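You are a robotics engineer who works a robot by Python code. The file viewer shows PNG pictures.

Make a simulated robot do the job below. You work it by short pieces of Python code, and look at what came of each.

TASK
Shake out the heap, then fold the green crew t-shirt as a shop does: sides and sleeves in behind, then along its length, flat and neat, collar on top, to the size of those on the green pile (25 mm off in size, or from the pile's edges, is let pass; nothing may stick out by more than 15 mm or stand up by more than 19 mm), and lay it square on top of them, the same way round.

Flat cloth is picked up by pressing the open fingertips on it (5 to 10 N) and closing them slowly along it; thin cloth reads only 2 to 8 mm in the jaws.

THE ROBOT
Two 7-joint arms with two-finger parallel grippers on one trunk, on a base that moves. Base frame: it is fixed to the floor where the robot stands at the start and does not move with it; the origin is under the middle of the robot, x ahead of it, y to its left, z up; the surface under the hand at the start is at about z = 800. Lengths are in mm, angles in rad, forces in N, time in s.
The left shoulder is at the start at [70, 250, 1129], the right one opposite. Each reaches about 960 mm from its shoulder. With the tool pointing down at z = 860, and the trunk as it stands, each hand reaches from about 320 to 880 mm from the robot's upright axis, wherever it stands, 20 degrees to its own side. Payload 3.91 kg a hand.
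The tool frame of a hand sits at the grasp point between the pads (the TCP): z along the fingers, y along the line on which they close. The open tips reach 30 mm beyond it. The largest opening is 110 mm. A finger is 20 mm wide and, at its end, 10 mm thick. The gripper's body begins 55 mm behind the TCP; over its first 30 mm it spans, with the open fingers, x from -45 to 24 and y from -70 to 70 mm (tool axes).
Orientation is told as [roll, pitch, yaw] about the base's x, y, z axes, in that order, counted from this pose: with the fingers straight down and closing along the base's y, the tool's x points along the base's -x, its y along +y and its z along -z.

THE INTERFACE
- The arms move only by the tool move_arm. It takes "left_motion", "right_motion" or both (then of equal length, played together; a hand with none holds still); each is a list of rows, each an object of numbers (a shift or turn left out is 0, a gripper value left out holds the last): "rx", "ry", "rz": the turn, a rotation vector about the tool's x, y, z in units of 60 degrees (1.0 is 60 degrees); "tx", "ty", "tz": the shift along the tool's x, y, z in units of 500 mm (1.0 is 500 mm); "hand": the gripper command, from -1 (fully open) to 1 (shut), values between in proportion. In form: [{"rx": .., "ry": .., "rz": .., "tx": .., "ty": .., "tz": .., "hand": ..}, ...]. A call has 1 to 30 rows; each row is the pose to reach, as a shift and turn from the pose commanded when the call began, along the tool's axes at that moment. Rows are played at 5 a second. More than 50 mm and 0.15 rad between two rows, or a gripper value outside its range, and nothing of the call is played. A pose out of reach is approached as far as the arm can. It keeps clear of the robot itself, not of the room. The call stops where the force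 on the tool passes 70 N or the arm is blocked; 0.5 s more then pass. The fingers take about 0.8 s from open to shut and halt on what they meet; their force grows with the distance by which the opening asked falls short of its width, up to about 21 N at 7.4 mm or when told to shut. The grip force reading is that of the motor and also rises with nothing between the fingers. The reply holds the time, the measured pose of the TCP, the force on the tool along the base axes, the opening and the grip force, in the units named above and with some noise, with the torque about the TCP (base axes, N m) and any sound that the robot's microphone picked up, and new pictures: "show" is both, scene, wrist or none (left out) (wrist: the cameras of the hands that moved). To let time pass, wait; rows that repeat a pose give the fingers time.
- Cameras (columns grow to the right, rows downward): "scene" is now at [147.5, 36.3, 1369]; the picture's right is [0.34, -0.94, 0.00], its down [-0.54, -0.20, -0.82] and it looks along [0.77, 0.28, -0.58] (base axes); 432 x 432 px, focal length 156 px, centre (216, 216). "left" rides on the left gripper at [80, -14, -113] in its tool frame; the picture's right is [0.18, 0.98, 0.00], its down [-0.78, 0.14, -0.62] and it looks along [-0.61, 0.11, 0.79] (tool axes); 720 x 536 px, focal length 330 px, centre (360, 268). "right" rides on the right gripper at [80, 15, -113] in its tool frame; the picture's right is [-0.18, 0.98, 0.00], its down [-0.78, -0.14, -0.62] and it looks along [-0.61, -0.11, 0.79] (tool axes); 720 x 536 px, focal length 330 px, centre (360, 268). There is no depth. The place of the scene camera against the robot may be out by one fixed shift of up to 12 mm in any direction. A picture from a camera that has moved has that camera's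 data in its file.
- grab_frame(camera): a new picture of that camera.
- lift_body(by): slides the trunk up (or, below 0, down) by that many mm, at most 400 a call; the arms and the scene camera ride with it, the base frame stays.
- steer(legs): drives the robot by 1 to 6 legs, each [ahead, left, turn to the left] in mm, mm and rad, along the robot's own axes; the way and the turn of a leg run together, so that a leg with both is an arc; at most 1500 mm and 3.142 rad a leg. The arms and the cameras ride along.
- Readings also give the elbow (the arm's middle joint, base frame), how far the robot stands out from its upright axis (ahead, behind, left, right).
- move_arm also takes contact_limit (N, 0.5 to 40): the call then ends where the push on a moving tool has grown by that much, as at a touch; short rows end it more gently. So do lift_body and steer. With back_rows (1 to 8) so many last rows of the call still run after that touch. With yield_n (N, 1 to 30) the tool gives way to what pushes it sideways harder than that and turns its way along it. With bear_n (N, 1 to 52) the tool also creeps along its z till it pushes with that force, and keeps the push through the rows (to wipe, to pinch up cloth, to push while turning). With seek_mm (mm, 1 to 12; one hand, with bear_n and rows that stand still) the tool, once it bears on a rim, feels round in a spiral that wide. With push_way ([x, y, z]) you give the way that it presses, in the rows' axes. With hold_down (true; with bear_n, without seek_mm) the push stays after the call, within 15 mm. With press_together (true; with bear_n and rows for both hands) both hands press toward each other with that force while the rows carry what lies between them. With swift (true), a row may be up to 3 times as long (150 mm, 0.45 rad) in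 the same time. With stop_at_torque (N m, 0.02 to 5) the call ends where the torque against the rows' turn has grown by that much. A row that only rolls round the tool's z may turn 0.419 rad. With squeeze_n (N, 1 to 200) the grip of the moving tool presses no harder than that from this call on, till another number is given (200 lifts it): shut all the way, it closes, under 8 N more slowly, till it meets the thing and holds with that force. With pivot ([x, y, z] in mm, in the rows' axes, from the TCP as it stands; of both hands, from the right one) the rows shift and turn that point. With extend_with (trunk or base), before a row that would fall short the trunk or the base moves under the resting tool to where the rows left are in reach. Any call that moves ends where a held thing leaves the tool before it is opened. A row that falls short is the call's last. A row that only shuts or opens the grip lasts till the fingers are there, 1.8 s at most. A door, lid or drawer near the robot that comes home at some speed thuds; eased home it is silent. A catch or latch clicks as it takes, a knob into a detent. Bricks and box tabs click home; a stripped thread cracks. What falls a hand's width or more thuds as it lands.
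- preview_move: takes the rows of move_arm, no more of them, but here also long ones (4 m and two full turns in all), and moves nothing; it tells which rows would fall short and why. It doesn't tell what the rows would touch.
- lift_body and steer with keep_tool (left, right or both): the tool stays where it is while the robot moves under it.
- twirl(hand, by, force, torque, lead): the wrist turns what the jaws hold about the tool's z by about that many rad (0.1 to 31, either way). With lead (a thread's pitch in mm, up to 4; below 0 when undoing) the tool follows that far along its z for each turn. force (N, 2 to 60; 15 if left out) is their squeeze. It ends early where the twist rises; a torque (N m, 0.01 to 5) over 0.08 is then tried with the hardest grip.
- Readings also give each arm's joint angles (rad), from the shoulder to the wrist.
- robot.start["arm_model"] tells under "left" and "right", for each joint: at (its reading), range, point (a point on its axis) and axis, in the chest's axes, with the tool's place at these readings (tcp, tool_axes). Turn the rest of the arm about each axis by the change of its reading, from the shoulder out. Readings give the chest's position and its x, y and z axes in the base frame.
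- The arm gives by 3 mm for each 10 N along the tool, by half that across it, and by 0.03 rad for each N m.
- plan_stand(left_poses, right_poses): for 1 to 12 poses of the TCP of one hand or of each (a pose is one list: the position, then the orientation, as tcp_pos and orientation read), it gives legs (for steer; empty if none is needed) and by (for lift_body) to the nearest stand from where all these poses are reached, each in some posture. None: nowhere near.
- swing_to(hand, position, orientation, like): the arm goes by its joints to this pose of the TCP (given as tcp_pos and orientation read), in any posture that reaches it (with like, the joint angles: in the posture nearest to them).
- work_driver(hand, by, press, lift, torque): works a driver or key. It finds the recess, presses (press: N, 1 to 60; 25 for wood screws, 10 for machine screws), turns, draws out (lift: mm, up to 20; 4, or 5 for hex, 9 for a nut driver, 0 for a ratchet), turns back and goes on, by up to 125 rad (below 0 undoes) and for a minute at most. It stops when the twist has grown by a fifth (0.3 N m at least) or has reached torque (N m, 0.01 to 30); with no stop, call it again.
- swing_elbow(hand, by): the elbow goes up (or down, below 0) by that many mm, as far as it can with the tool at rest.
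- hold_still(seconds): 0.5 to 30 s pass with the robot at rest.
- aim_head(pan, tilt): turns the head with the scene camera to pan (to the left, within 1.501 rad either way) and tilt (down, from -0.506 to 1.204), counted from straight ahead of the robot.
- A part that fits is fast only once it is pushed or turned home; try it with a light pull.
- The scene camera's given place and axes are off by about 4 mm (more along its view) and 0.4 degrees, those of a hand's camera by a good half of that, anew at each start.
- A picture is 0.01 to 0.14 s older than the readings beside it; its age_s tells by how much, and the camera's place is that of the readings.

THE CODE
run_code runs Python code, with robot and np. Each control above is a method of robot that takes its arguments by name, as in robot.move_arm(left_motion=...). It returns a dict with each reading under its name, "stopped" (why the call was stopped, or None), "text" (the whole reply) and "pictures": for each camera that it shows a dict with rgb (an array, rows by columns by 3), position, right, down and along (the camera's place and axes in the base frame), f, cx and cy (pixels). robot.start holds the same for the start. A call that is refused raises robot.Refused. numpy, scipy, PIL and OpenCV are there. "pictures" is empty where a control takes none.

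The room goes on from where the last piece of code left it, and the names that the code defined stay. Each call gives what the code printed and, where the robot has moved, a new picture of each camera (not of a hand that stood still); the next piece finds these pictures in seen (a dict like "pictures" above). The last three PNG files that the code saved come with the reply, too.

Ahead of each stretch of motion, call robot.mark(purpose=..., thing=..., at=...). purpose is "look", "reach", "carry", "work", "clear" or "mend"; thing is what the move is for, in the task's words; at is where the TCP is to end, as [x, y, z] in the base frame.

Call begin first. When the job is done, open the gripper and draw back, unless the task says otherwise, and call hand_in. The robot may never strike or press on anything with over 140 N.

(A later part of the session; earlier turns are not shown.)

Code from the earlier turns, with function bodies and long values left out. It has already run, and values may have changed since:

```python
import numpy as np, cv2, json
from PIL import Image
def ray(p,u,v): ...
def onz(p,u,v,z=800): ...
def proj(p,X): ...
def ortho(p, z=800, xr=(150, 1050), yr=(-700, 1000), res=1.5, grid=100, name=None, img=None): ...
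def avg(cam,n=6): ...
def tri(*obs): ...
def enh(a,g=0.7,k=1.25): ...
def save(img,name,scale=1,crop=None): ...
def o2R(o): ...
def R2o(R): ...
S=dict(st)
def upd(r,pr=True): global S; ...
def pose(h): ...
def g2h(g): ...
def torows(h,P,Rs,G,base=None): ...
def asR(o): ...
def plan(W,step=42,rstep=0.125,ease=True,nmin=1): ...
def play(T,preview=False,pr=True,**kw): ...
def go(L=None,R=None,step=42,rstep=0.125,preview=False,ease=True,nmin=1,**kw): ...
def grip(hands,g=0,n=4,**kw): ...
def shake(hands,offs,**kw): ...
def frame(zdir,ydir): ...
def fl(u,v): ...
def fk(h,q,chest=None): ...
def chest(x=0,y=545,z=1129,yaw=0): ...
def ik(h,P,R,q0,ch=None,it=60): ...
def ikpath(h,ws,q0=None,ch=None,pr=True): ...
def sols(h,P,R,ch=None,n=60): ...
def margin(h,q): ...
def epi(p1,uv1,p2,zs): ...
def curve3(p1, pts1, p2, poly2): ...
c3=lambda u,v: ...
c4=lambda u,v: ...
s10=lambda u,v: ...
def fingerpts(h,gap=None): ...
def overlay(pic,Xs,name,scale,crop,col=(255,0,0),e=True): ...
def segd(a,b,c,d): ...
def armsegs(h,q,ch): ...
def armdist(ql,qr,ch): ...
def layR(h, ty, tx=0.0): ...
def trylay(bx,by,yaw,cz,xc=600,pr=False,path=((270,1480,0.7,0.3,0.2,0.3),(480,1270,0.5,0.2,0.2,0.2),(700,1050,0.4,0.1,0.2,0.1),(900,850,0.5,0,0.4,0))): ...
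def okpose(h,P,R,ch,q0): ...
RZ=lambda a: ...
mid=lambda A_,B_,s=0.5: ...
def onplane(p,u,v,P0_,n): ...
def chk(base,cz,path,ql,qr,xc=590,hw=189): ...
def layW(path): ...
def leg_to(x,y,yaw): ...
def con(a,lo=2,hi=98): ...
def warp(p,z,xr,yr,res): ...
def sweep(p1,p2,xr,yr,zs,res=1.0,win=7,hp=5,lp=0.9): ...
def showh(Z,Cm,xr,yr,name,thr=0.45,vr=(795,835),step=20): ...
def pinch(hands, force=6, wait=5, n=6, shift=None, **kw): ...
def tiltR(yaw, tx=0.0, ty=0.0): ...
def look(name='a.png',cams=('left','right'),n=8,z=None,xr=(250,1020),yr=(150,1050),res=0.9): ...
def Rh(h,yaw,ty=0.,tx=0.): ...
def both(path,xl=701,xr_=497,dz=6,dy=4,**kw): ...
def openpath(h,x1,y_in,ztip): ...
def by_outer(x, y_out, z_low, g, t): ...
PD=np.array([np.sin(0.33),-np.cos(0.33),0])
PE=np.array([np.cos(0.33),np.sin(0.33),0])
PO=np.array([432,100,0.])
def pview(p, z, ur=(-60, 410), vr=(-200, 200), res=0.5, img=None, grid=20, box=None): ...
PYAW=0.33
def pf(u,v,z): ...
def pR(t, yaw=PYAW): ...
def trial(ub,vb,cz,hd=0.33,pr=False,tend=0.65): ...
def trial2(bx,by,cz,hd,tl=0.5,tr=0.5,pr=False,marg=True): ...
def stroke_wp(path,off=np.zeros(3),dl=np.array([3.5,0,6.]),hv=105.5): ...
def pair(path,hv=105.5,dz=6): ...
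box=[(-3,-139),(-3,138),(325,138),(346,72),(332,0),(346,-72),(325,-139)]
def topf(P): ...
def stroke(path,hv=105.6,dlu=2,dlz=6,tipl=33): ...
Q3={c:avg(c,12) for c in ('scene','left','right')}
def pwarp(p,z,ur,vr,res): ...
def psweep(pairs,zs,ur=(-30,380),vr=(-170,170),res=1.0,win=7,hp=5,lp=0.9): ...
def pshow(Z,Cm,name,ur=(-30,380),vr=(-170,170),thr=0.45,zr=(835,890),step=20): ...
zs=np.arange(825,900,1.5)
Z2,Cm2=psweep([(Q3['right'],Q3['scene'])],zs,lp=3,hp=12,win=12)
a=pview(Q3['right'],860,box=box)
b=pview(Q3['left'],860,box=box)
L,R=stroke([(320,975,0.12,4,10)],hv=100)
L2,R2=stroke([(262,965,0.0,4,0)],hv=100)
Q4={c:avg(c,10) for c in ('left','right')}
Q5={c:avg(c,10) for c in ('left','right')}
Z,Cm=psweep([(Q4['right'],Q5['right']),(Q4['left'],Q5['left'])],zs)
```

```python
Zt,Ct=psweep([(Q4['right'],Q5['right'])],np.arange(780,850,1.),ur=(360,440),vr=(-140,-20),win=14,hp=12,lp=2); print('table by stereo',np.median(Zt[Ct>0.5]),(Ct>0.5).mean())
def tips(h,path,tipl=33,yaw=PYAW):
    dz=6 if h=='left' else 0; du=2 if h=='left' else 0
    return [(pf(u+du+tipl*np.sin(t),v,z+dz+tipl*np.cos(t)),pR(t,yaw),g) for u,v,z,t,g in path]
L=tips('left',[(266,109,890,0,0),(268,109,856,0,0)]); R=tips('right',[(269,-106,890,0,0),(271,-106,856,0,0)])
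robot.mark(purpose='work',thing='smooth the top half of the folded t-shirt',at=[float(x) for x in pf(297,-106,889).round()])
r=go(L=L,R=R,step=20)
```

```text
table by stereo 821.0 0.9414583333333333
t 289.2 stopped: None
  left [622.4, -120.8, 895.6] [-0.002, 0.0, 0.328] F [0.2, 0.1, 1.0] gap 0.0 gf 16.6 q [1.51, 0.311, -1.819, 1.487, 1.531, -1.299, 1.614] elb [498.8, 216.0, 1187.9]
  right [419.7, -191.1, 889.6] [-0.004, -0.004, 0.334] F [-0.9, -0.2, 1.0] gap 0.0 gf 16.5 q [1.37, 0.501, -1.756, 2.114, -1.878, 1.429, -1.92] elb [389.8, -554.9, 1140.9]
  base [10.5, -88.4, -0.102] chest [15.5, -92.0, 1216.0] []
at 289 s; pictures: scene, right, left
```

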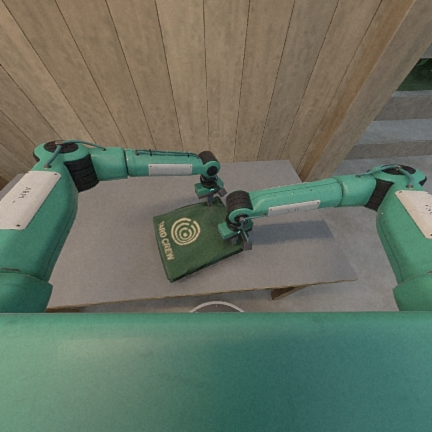

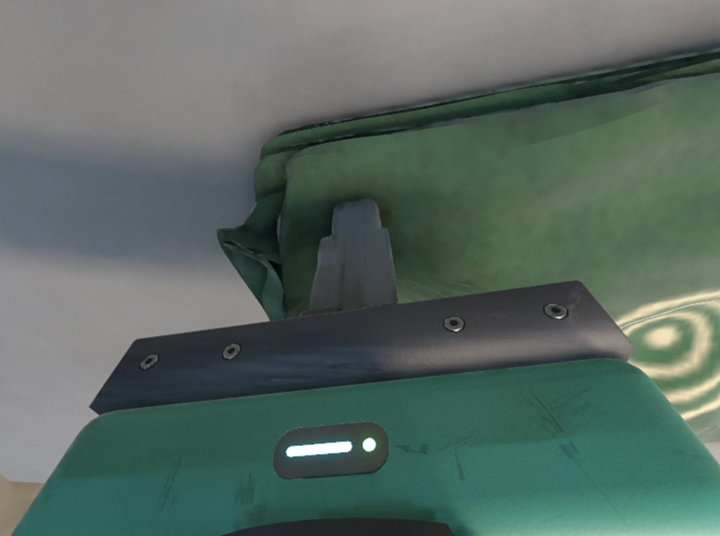

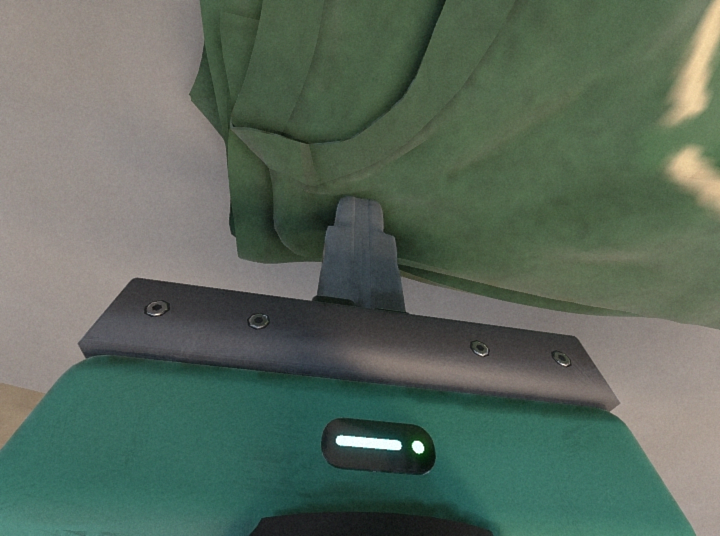

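```python
L=tips('left',[(296,110,855,0,0)]); R=tips('right',[(297,-106,855,0,0)])
r=go(L=L,R=R,step=6)
Q6={c:avg(c,8) for c in ('scene','left','right')}
Image.fromarray(pview(Q6['scene'],870,box=box)).save('s.png')
```

```text
t 290.9 stopped: None
  left [632.2, -145.7, 894.5] [0.0, 0.0, 0.326] F [-0.2, 0.6, 0.9] gap 0.0 gf 16.5 q [1.497, 0.244, -1.805, 1.401, 1.538, -1.309, 1.595] elb [502.2, 189.9, 1183.0]
  right [428.0, -215.0, 887.6] [0.002, 0.006, 0.333] F [-0.4, 0.4, 0.6] gap 0.0 gf 16.7 q [1.374, 0.564, -1.758, 2.112, -1.866, 1.412, -1.984] elb [376.0, -576.0, 1144.0]
  base [10.5, -88.4, -0.102] chest [15.5, -92.2, 1215.9] []
at 293 s; pictures: scene, right, left, s.png
```

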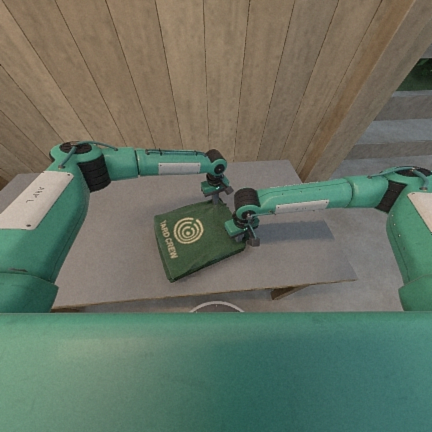

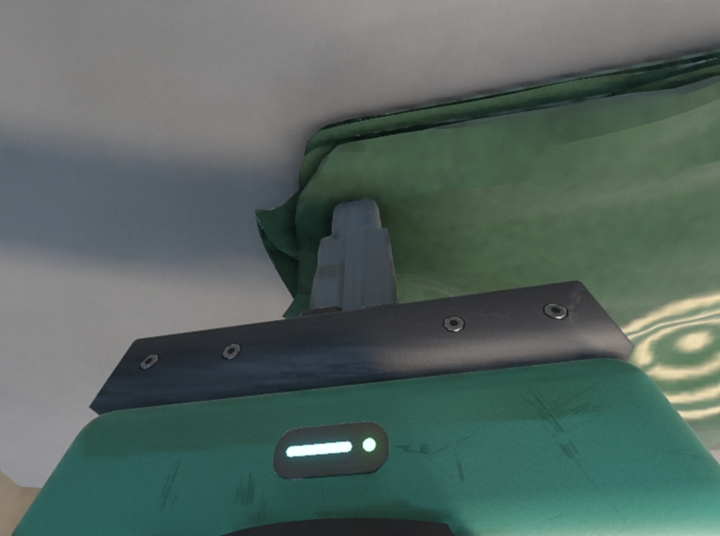

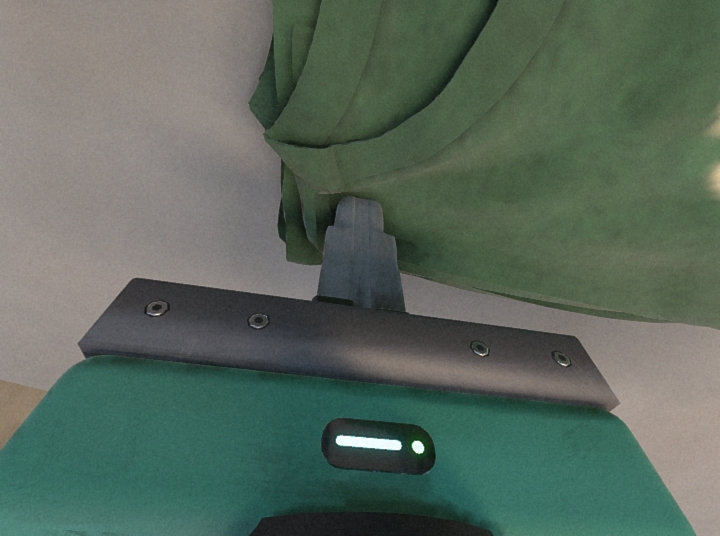

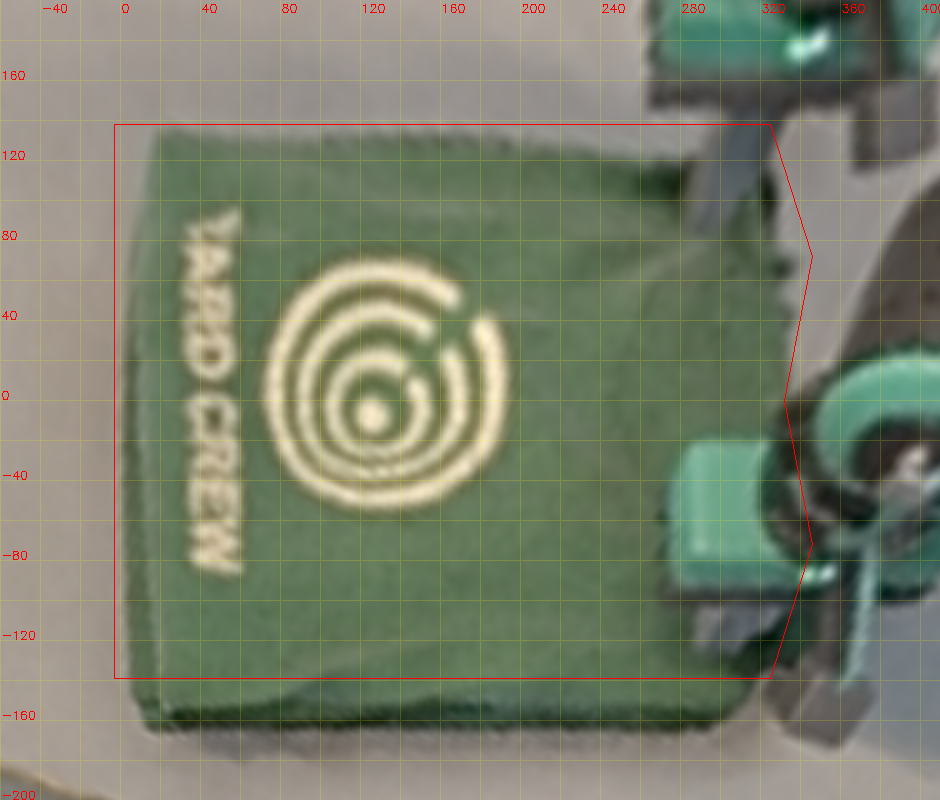

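```python
robot.mark(purpose='reach',thing='fold of the t-shirt',at=[float(x) for x in pf(60,-96,1010).round()])
def two(pl,pr,**kw): return go(L=tips('left',pl),R=tips('right',pr),**kw)
r=two([(296,110,885,0,0),(280,108,950,0,0),(235,104,985,0,0)],[(297,-106,885,0,0),(280,-102,950,0,0),(235,-96,985,0,0)],step=32); Q7={c:avg(c,10) for c in ('left','right')}
r=two([(165,104,985,0,0)],[(165,-96,985,0,0)],step=32); Q8={c:avg(c,10) for c in ('left','right')}
r=two([(95,104,985,0,0)],[(95,-96,985,0,0)],step=32); Q9={c:avg(c,10) for c in ('left','right','scene')}
# mask of the gripper in the hand cameras
def gmask(h):
    m=np.ones((536,720),np.uint8)
    poly={'right':[(0,535),(85,405),(130,333),(305,305),(315,230),(330,195),(382,195),(395,230),(403,297),(586,275),(640,350),(719,480),(719,535)],
          'left':[(0,490),(75,340),(130,272),(312,292),(322,222),(335,192),(385,192),(400,230),(410,308),(580,330),(625,402),(700,535),(0,535)]}[h]
    cv2.fillPoly(m,[np.array(poly,np.int32)],0); return cv2.erode(m,np.ones((9,9),np.uint8))
GM={h:gmask(h) for h in('left','right')}
for Q in (Q7,Q8,Q9):
    for h in GM: Q[h]['mask']=GM[h]
zs=np.arange(835,910,1.)
Z,Cm=psweep([(Q7[h],Q8[h]) for h in GM]+[(Q8[h],Q9[h]) for h in GM],zs); pshow(Z,Cm,'a.png',zr=(850,900))
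a=pview(Q8['right'],875,box=box,img=con(Q8['right']['rgb'])); b=pview(Q8['left'],881,box=box,img=con(Q8['left']['rgb']))
Image.fromarray(np.vstack([b[:340],a[340:]])).save('b.png')
```

```text
t 295.1 stopped: None
  left [607.9, -91.0, 1023.6] [-0.002, 0.0, 0.335] F [0.2, -0.1, 0.1] gap 0.0 gf 16.2 q [1.688, 0.422, -1.726, 1.646, 1.665, -1.454, 1.644] elb [488.0, 259.9, 1257.1]
  right [417.1, -153.7, 1018.5] [-0.002, 0.0, 0.323] F [-0.6, 0.0, 0.3] gap 0.0 gf 17.1 q [1.571, 0.408, -1.588, 2.142, -1.587, 1.559, -1.829] elb [415.9, -523.1, 1216.0]
  base [10.5, -88.5, -0.102] chest [15.9, -91.9, 1216.2] []
t 297.0 stopped: None
  left [584.2, -23.2, 1023.5] [-0.002, 0.002, 0.326] F [0.2, -0.2, 0.2] gap 0.0 gf 16.2 q [1.691, 0.6, -1.724, 1.817, 1.642, -1.461, 1.628] elb [461.9, 325.7, 1254.0]
  right [394.7, -86.8, 1017.5] [0.0, 0.0, 0.332] F [-0.6, 0.1, 0.2] gap 0.0 gf 16.6 q [1.564, 0.223, -1.585, 2.087, -1.588, 1.562, -1.707] elb [442.0, -454.0, 1213.0]
  base [10.5, -88.4, -0.102] chest [15.7, -91.0, 1216.3] []
t 298.3 stopped: None
  left [561.8, 41.1, 1023.9] [-0.002, 0.0, 0.335] F [0.3, -0.4, 0.4] gap 0.0 gf 16.2 q [1.719, 0.771, -1.754, 1.951, 1.635, -1.456, 1.599] elb [426.9, 385.0, 1257.0]
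  right [371.9, -21.7, 1018.3] [-0.002, 0.0, 0.332] F [-0.1, -0.2, -0.2] gap 0.0 gf 16.8 q [1.564, 0.04, -1.583, 2.002, -1.587, 1.566, -1.609] elb [454.7, -382.0, 1213.1]
  base [10.5, -88.5, -0.102] chest [15.6, -90.6, 1216.2] []
at 298 s; pictures: scene, right, left, a.png, b.png
```

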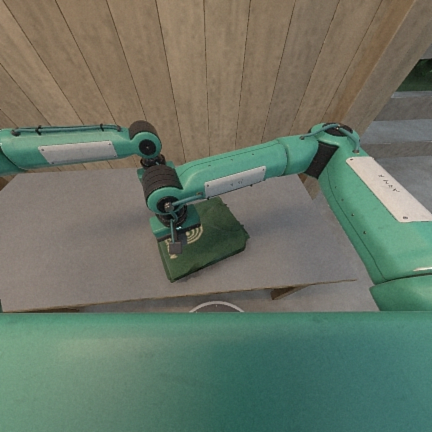

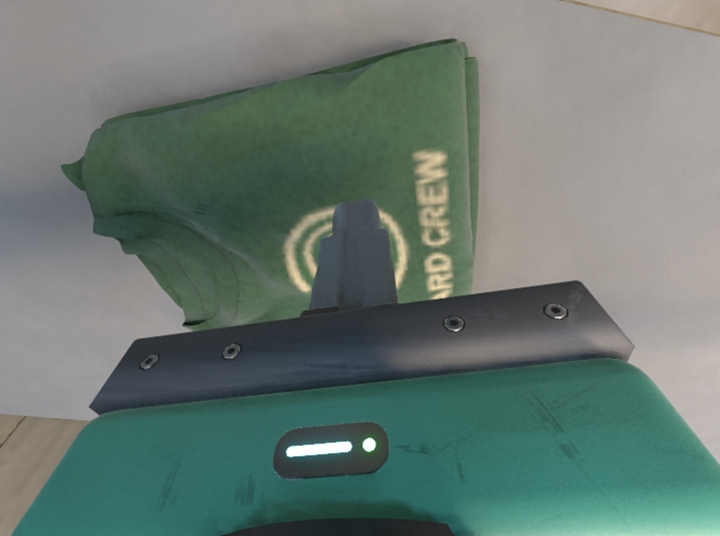

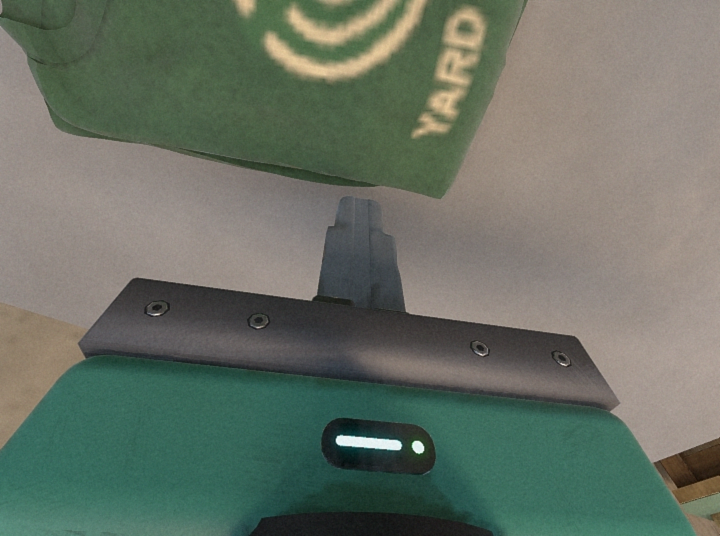

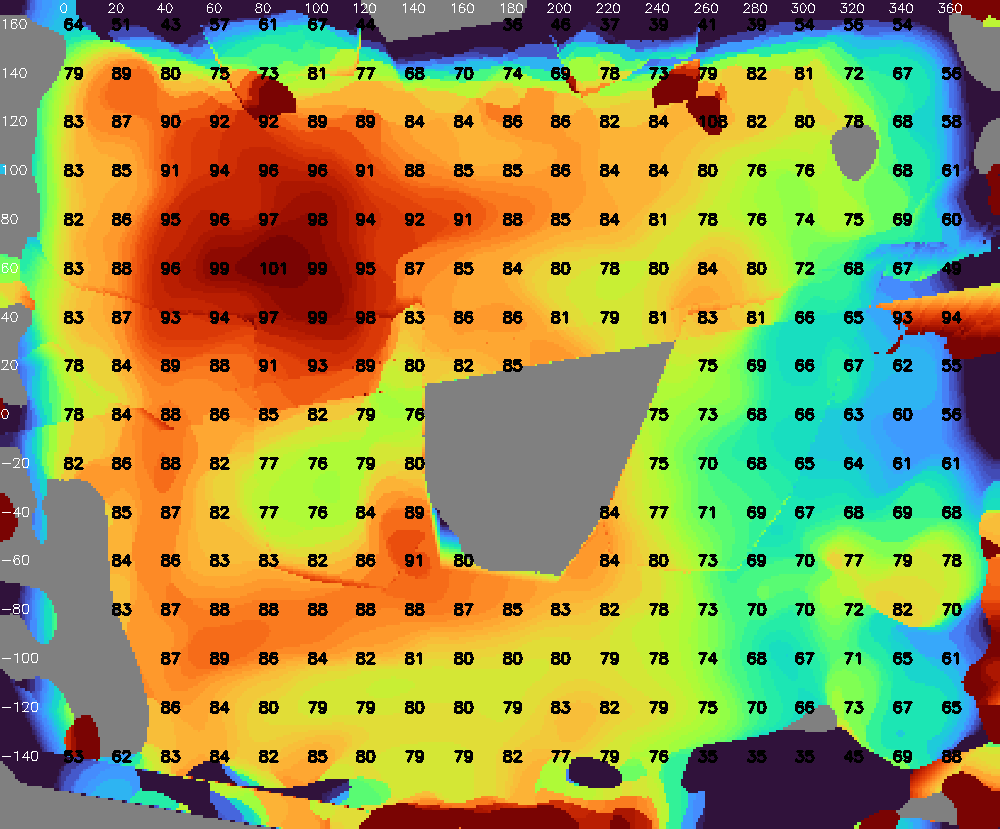

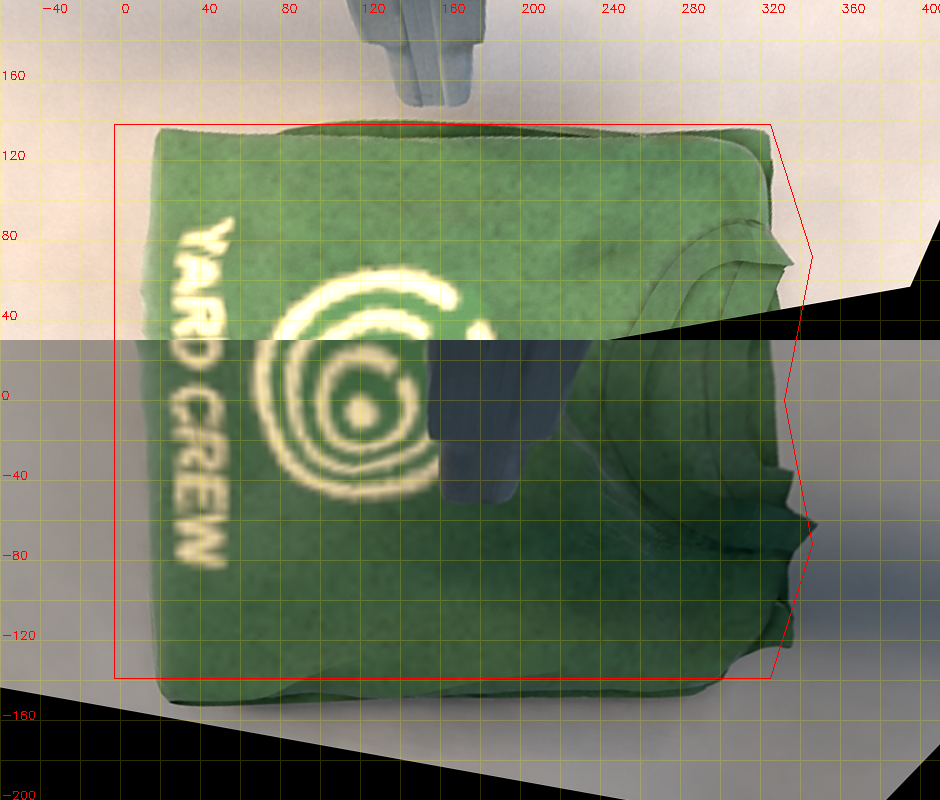

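```python
robot.mark(purpose='work',thing='pat the folded t-shirt flat',at=[float(x) for x in pf(30,-115,880).round()])
r=two([(84,66,930,0,20),(82,62,862,0,26)],[(40,-112,930,0,0),(30,-116,862,0,0)],step=30)
r=two([(82,62,843,0,26)],[(28,-116,843,0,0)],step=4,ease=False,contact_limit=6)
print(topf(S['left_tcp_pos']),topf(S['right_tcp_pos']))
```

```text
t 300.0 stopped: None
  left [517.0, 41.5, 901.5] [0.009, 0.0, 0.325] F [0.1, 0.2, 0.5] gap 25.0 gf 0.1 q [1.536, 0.766, -1.873, 2.03, 1.396, -1.3, 1.714] elb [429.9, 384.2, 1198.9]
  right [331.7, 34.3, 895.1] [0.005, -0.002, 0.332] F [-0.1, -0.4, 0.8] gap 0.0 gf 16.4 q [1.395, -0.129, -1.801, 1.89, -1.81, 1.428, -1.513] elb [448.1, -314.0, 1142.1]
  base [10.5, -88.5, -0.102] chest [15.2, -89.8, 1215.3] []
t 301.6 stopped: None
  left [517.9, 41.0, 883.1] [-0.005, -0.002, 0.334] F [-0.6, 0.0, 3.0] gap 25.0 gf 0.1 q [1.499, 0.763, -1.88, 2.014, 1.358, -1.269, 1.723] elb [429.9, 383.0, 1187.8]
  right [331.8, 36.1, 876.5] [0.0, 0.0, 0.327] F [0.2, -0.3, 2.1] gap 0.0 gf 16.4 q [1.372, -0.138, -1.833, 1.866, -1.834, 1.41, -1.515] elb [446.1, -310.1, 1133.1]
  base [10.5, -88.4, -0.102] chest [14.9, -89.7, 1215.2] []
[ 83.7  62.1 883.1] [  28.  -115.5  876.5]
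at 302 s; pictures: scene, right, left
```

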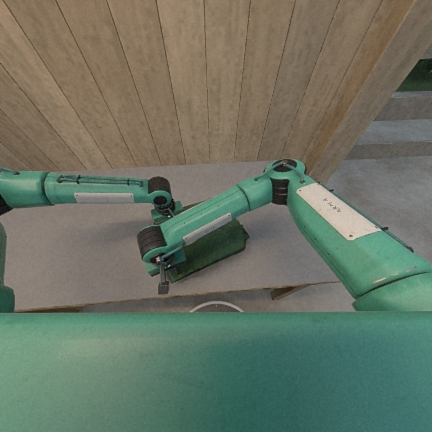

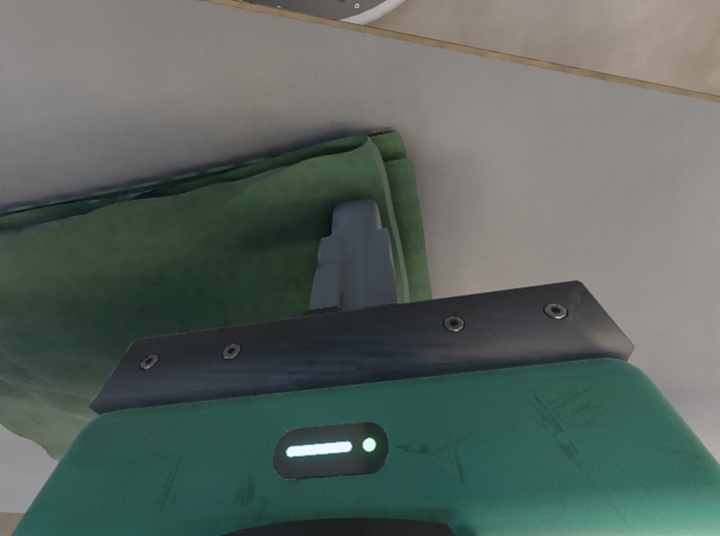

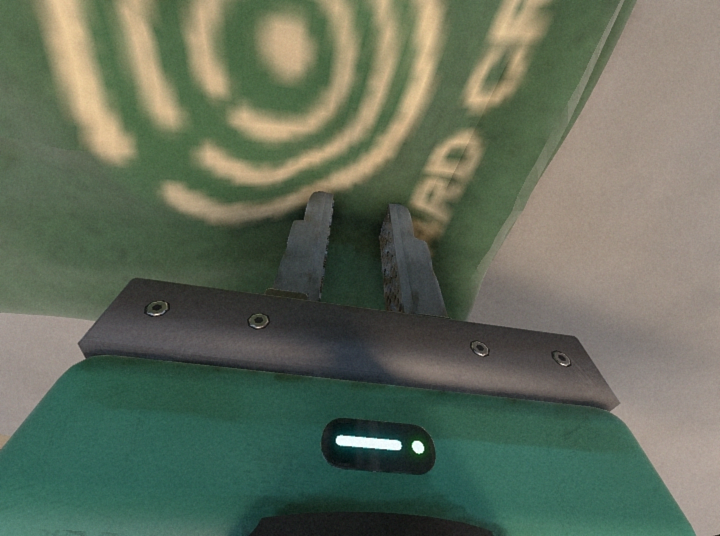

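```python
r=two([(82,62,839,0,26)],[(28,-116,838,0,0)],step=2,ease=False,contact_limit=6)
print(topf(S['left_tcp_pos']),topf(S['right_tcp_pos']))
r=two([(82,64,890,0,26),(90,100,960,0,0)],[(28,-116,890,0,0),(85,-96,960,0,0)],step=32); Q10={c:avg(c,10) for c in ('left','right')}
r=two([(35,104,960,0,0)],[(30,-92,960,0,0)],step=32); Q11={c:avg(c,10) for c in ('left','right')}
for Q in (Q10,Q11):
    for h in GM: Q[h]['mask']=GM[h]
def hmap(Qs,name='a.png',**kw):
    Zr,Cr=psweep([(a['right'],b['right']) for a,b in zip(Qs[:-1],Qs[1:])],zs,**kw)
    Zl,Cl=psweep([(a['left'],b['left']) for a,b in zip(Qs[:-1],Qs[1:])],zs+6,**kw); Zl=Zl-6
    vs=np.arange(170,-170,-1.)[:,None]; useL=(Cl>Cr)&(vs>10)|(vs>60)
    Z=np.where(useL,Zl,Zr); C=np.where(useL,Cl,Cr); pshow(Z,C,name,zr=(850,900)); return Z,C
Zb,Cb=hmap([Q7,Q8,Q9],'b.png'); Z,C=hmap([Q10,Q11])
```

```text
t 302.7 stopped: None
  left [517.9, 40.2, 878.0] [-0.004, -0.002, 0.334] F [-0.9, 0.3, 3.4] gap 25.0 gf 0.1 q [1.491, 0.759, -1.883, 2.007, 1.349, -1.264, 1.723] elb [430.2, 381.9, 1184.9]
  right [331.7, 35.8, 871.3] [0.0, 0.0, 0.327] F [0.2, -0.1, 2.5] gap 0.0 gf 16.9 q [1.365, -0.138, -1.841, 1.861, -1.843, 1.403, -1.515] elb [445.0, -310.1, 1130.0]
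  base [10.5, -88.4, -0.102] chest [14.8, -89.9, 1215.3] []
[ 84.4  61.9 878. ] [  28.2 -115.7  871.3]
t 304.6 stopped: None
  left [557.7, 44.8, 998.2] [0.002, 0.007, 0.325] F [-0.2, 0.2, 0.1] gap 0.0 gf 16.7 q [1.698, 0.777, -1.785, 1.958, 1.613, -1.422, 1.592] elb [426.0, 387.0, 1244.9]
  right [367.9, -10.7, 992.3] [-0.002, 0.002, 0.335] F [-0.4, -0.2, 0.3] gap 0.0 gf 16.6 q [1.545, 0.01, -1.625, 1.983, -1.62, 1.532, -1.6] elb [455.8, -370.0, 1199.9]
  base [10.5, -88.4, -0.102] chest [15.4, -89.8, 1210.9] []
t 305.7 stopped: None
  left [542.6, 98.9, 998.5] [0.003, -0.003, 0.333] F [-0.5, 0.2, 0.1] gap 0.0 gf 16.4 q [1.703, 0.922, -1.789, 2.042, 1.583, -1.438, 1.541] elb [388.8, 431.0, 1241.1]
  right [354.5, 41.8, 992.9] [0.0, -0.007, 0.326] F [-0.6, -0.2, 0.1] gap 0.0 gf 16.7 q [1.543, -0.126, -1.621, 1.885, -1.623, 1.534, -1.552] elb [455.1, -316.1, 1198.9]
  base [10.5, -88.5, -0.102] chest [14.9, -89.0, 1210.9] []
at 306 s; pictures: scene, right, left, b.png, a.png
```

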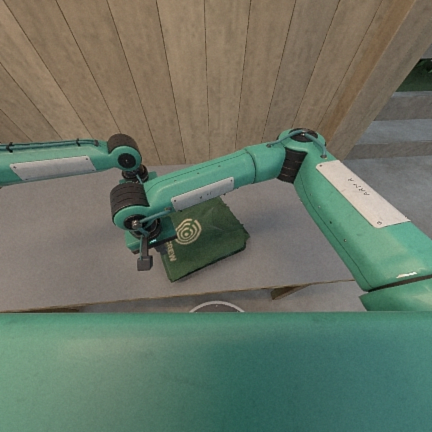

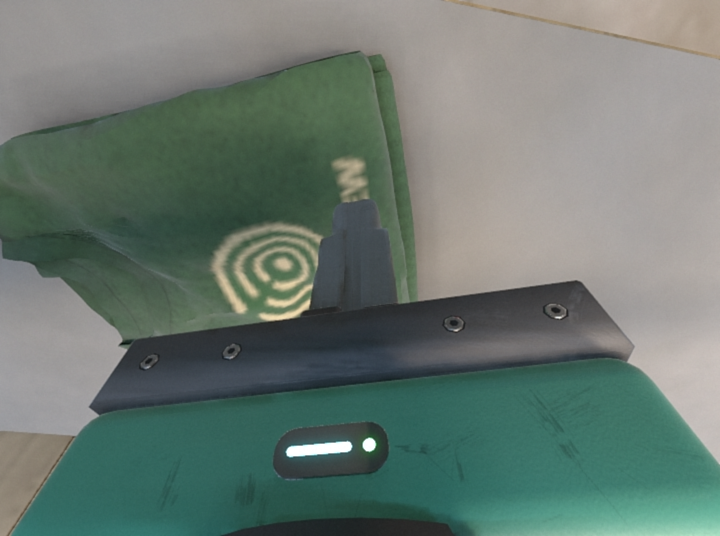

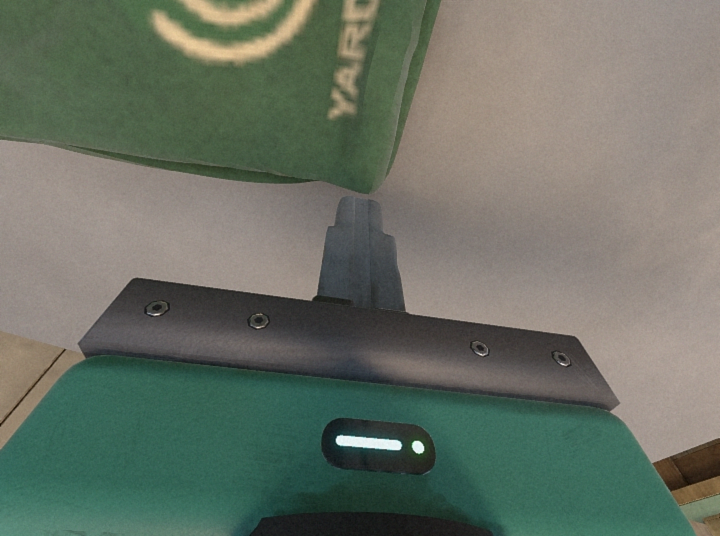

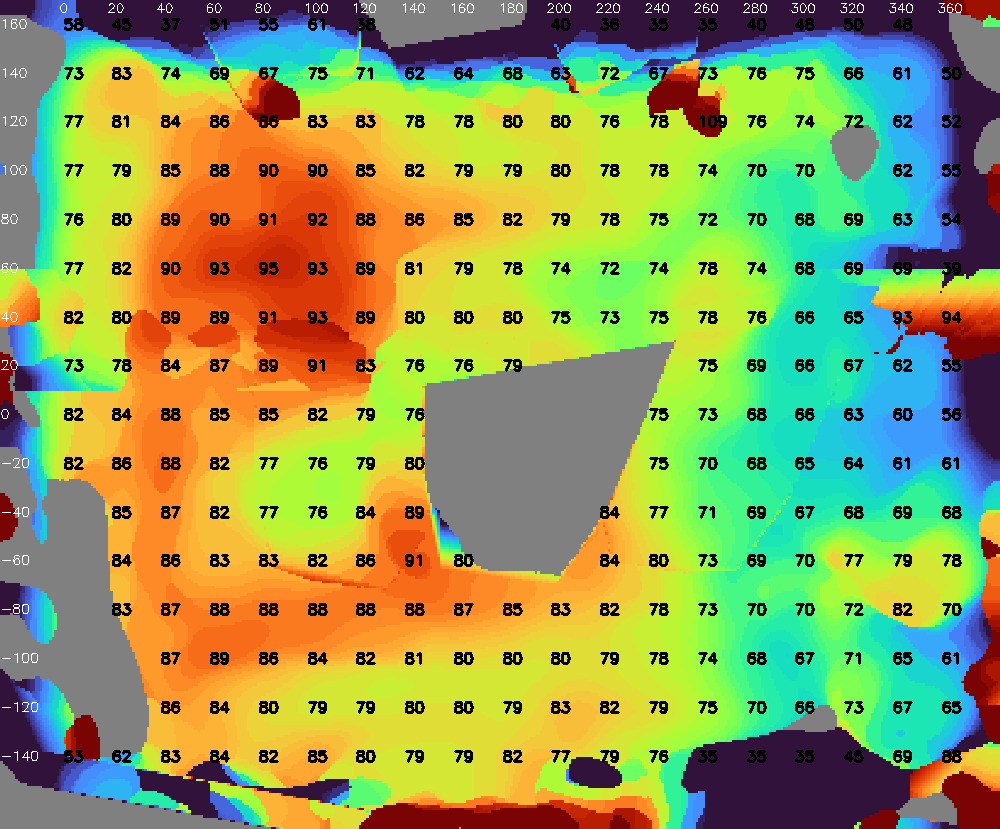

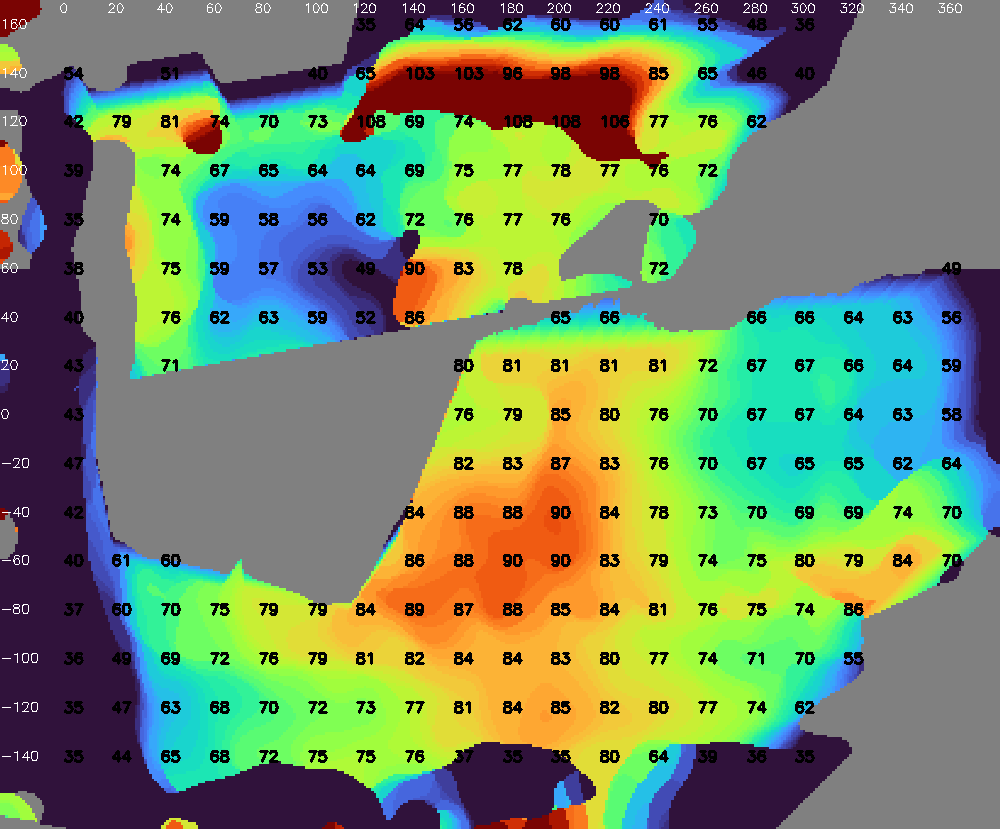

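```python
a=pview(Q11['right'],860,box=box,img=con(Q11['right']['rgb']),ur=(-40,200),vr=(-170,170),res=0.35); b=pview(Q11['left'],870,box=box,img=con(Q11['left']['rgb']),ur=(-40,200),vr=(-170,170),res=0.35)
Image.fromarray(np.vstack([b[:430],a[430:]])).save('a.png')
a=pview(Q10['right'],860,box=box,img=con(Q10['right']['rgb']),ur=(-40,200),vr=(-170,170),res=0.35); b=pview(Q10['left'],870,box=box,img=con(Q10['left']['rgb']),ur=(-40,200),vr=(-170,170),res=0.35)
Image.fromarray(np.vstack([b[:430],a[430:]])).save('b.png')
save(con(Q11['right']['rgb']),'c.png',4,(250,30,450,280))
print([topf(Q[c]['position']) for Q in (Q10,Q11) for c in Q])
```

```text
[array([ 106.8,   21.8, 1112.2]), array([  70.2, -176.9, 1106.1]), array([  51.4,   23.6, 1111.5]), array([  15.5, -173.6, 1106.1])]
at 306 s; pictures: a.png, b.png, c.png
```

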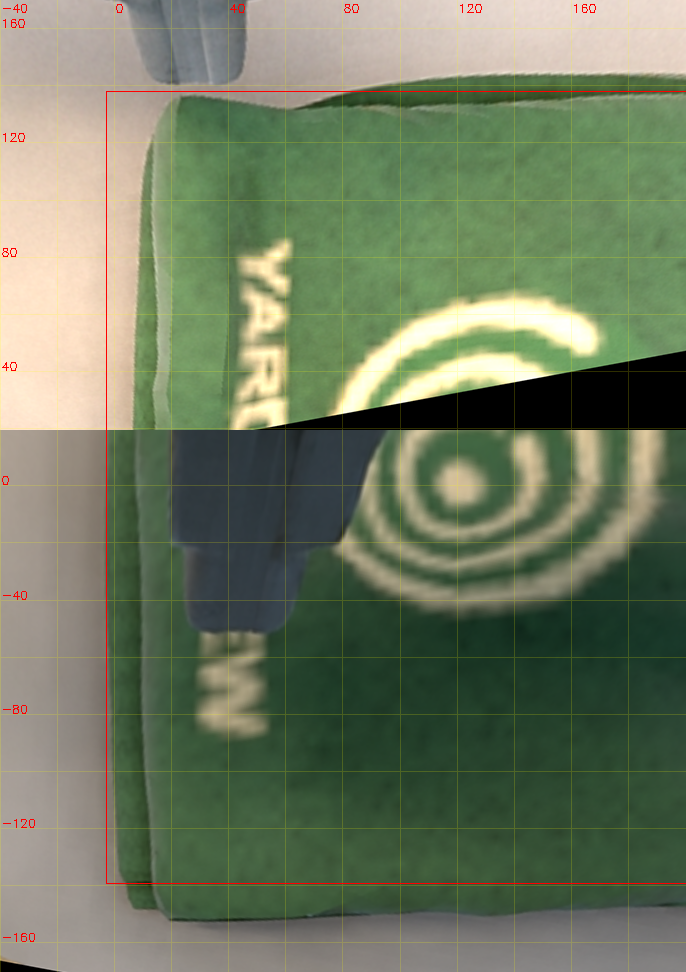

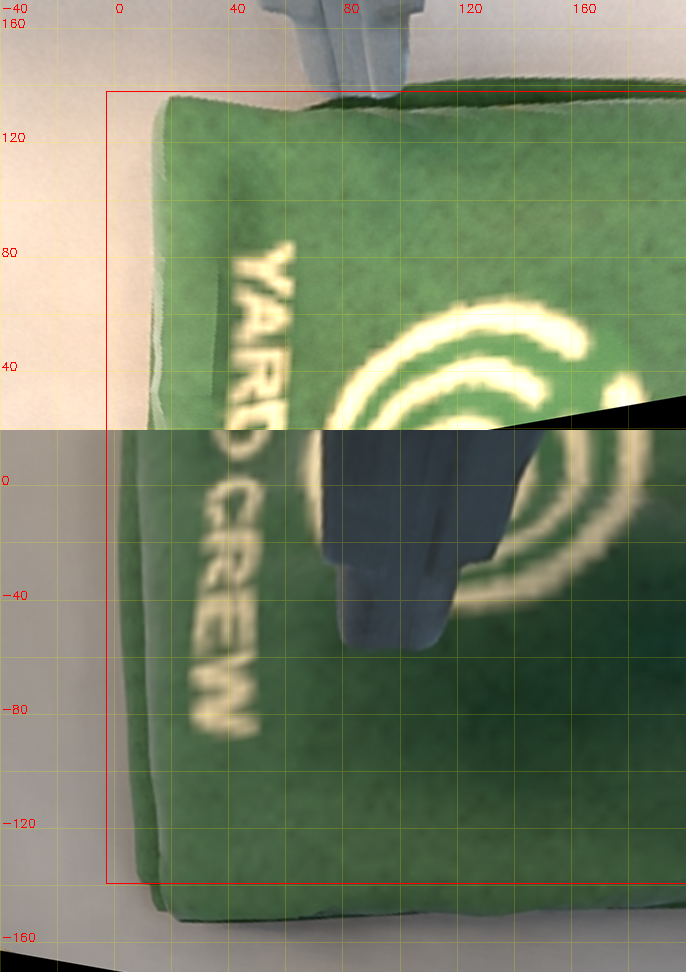

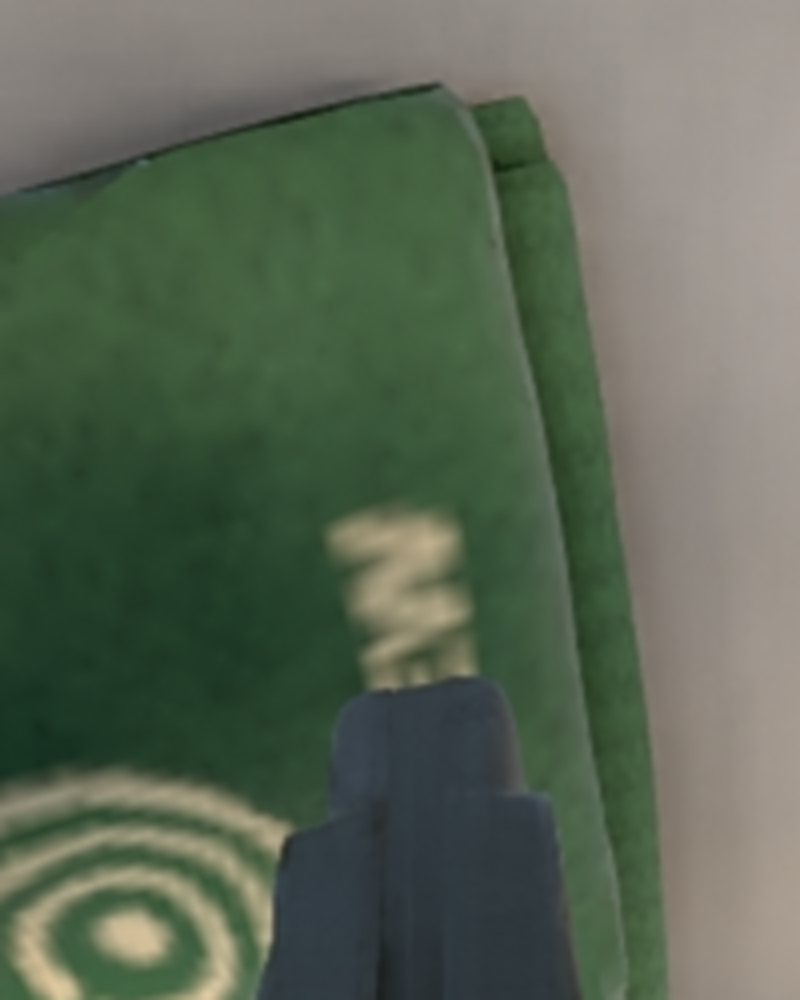

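```python
def pat(u,v,g,z=844,top=908): return [(u,v,top,0,g),(u,v,z,0,g),(u,v,top,0,g)]
def hover(u,v,g,z=930): return [(u,v,z,0,g)]*3
PL=pat(33,120,0)+pat(36,25,14)+pat(178,100,56)
PR=pat(40,-55,14)+pat(208,-118,36)+pat(175,-72,50)
r=two(PL,PR,step=24,preview=True)
if 'every row' in r['text']:
    robot.mark(purpose='work',thing='pat the folded t-shirt flat',at=[float(x) for x in pf(175,-72,941).round()])
    r=two(PL,PR,step=24)
```

```text
35 rows; every row is in reach
t 313.8 stopped: None
  left [585.6, -38.4, 945.7] [0.005, 0.002, 0.332] F [-0.2, -0.2, 0.2] gap 55.9 gf 0.2 q [1.597, 0.545, -1.798, 1.772, 1.55, -1.363, 1.655] elb [473.0, 306.0, 1217.0]
  right [421.1, -89.7, 941.5] [0.0, 0.002, 0.332] F [-0.6, -0.6, 0.0] gap 49.9 gf 0.0 q [1.497, 0.23, -1.719, 2.002, -1.709, 1.452, -1.785] elb [440.0, -456.8, 1179.9]
  base [10.5, -88.5, -0.102] chest [15.4, -91.3, 1211.5] []
at 314 s; pictures: scene, right, left
```

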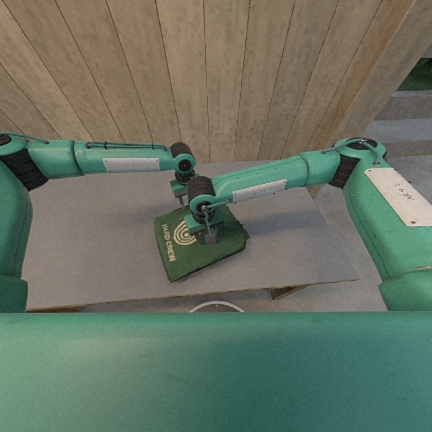

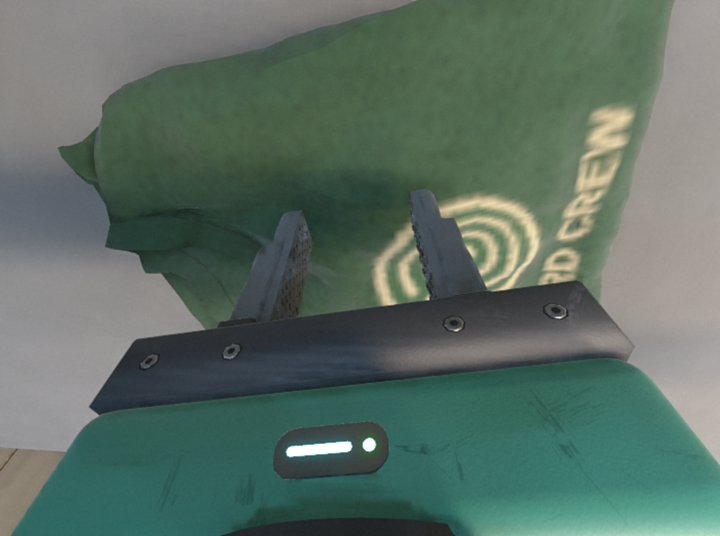

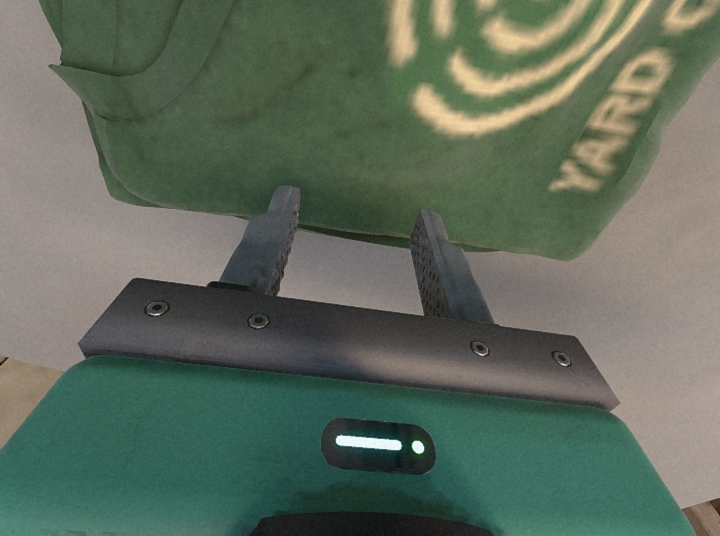

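```python
PL=[(165,185,935,0,30),(150,190,950,0,10),(135,185,965,0,0),(110,110,985,0,0)]
PR=pat(188,2,40)+[(110,-90,985,0,0)]
r=two(PL,PR,step=26,preview=True)
if 'every row' in r['text']:
    robot.mark(purpose='work',thing='pat the folded t-shirt flat',at=[float(x) for x in pf(188,2,877).round()])
    r=two(PL,PR,step=26); U1={c:avg(c,10) for c in ('left','right')}
    robot.mark(purpose='look',thing='flatness of the folded t-shirt',at=[float(x) for x in pf(260,-90,1018).round()])
    r=two([(185,110,985,0,0)],[(185,-90,985,0,0)],step=32); U2={c:avg(c,10) for c in ('left','right')}
    r=two([(260,110,985,0,0)],[(260,-90,985,0,0)],step=32); U3={c:avg(c,10) for c in ('left','right')}
    for Q in (U1,U2,U3):
        for h in GM: Q[h]['mask']=GM[h]
    Z,C=hmap([U1,U2,U3])
    a=pview(U2['right'],866,box=box,img=con(U2['right']['rgb'])); b=pview(U2['left'],872,box=box,img=con(U2['left']['rgb']))
    Image.fromarray(np.vstack([b[:330],a[330:]])).save('b.png')
```

```text
16 rows; every row is in reach
t 317.5 stopped: None
  left [572.5, 30.4, 1024.0] [-0.004, 0.003, 0.328] F [-0.2, 0.0, 0.5] gap 0.0 gf 16.6 q [1.721, 0.737, -1.745, 1.908, 1.651, -1.461, 1.583] elb [434.1, 373.9, 1254.0]
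  right [382.5, -32.4, 1017.8] [-0.002, -0.002, 0.323] F [-0.6, 0.0, -0.1] gap 0.0 gf 16.4 q [1.609, 0.073, -1.606, 2.005, -1.555, 1.529, -1.632] elb [452.8, -395.0, 1226.0]
  base [10.5, -88.5, -0.102] chest [15.6, -90.5, 1210.7] []
t 318.7 stopped: None
  left [596.1, -41.4, 1024.4] [-0.002, -0.002, 0.328] F [0.1, 0.1, 0.6] gap 0.0 gf 16.7 q [1.695, 0.548, -1.717, 1.756, 1.655, -1.47, 1.623] elb [470.9, 306.8, 1252.0]
  right [406.6, -104.7, 1017.9] [0.005, -0.004, 0.332] F [-0.9, 0.3, 0.2] gap 0.0 gf 16.4 q [1.606, 0.278, -1.606, 2.093, -1.562, 1.525, -1.758] elb [435.1, -475.0, 1224.2]
  base [10.5, -88.4, -0.102] chest [15.4, -91.0, 1210.7] []
t 320.6 stopped: None
  left [621.0, -113.3, 1023.1] [0.001, 0.001, 0.328] F [-0.1, -0.1, 0.6] gap 0.0 gf 16.6 q [1.686, 0.358, -1.717, 1.56, 1.677, -1.468, 1.614] elb [494.1, 235.0, 1252.0]
  right [432.3, -175.0, 1018.0] [-0.003, 0.0, 0.332] F [-0.6, -0.1, 0.3] gap 0.0 gf 16.4 q [1.607, 0.466, -1.609, 2.129, -1.56, 1.538, -1.909] elb [404.9, -543.8, 1223.1]
  base [10.5, -88.5, -0.102] chest [15.6, -91.8, 1210.5] []
at 321 s; pictures: scene, right, left, a.png, b.png
```

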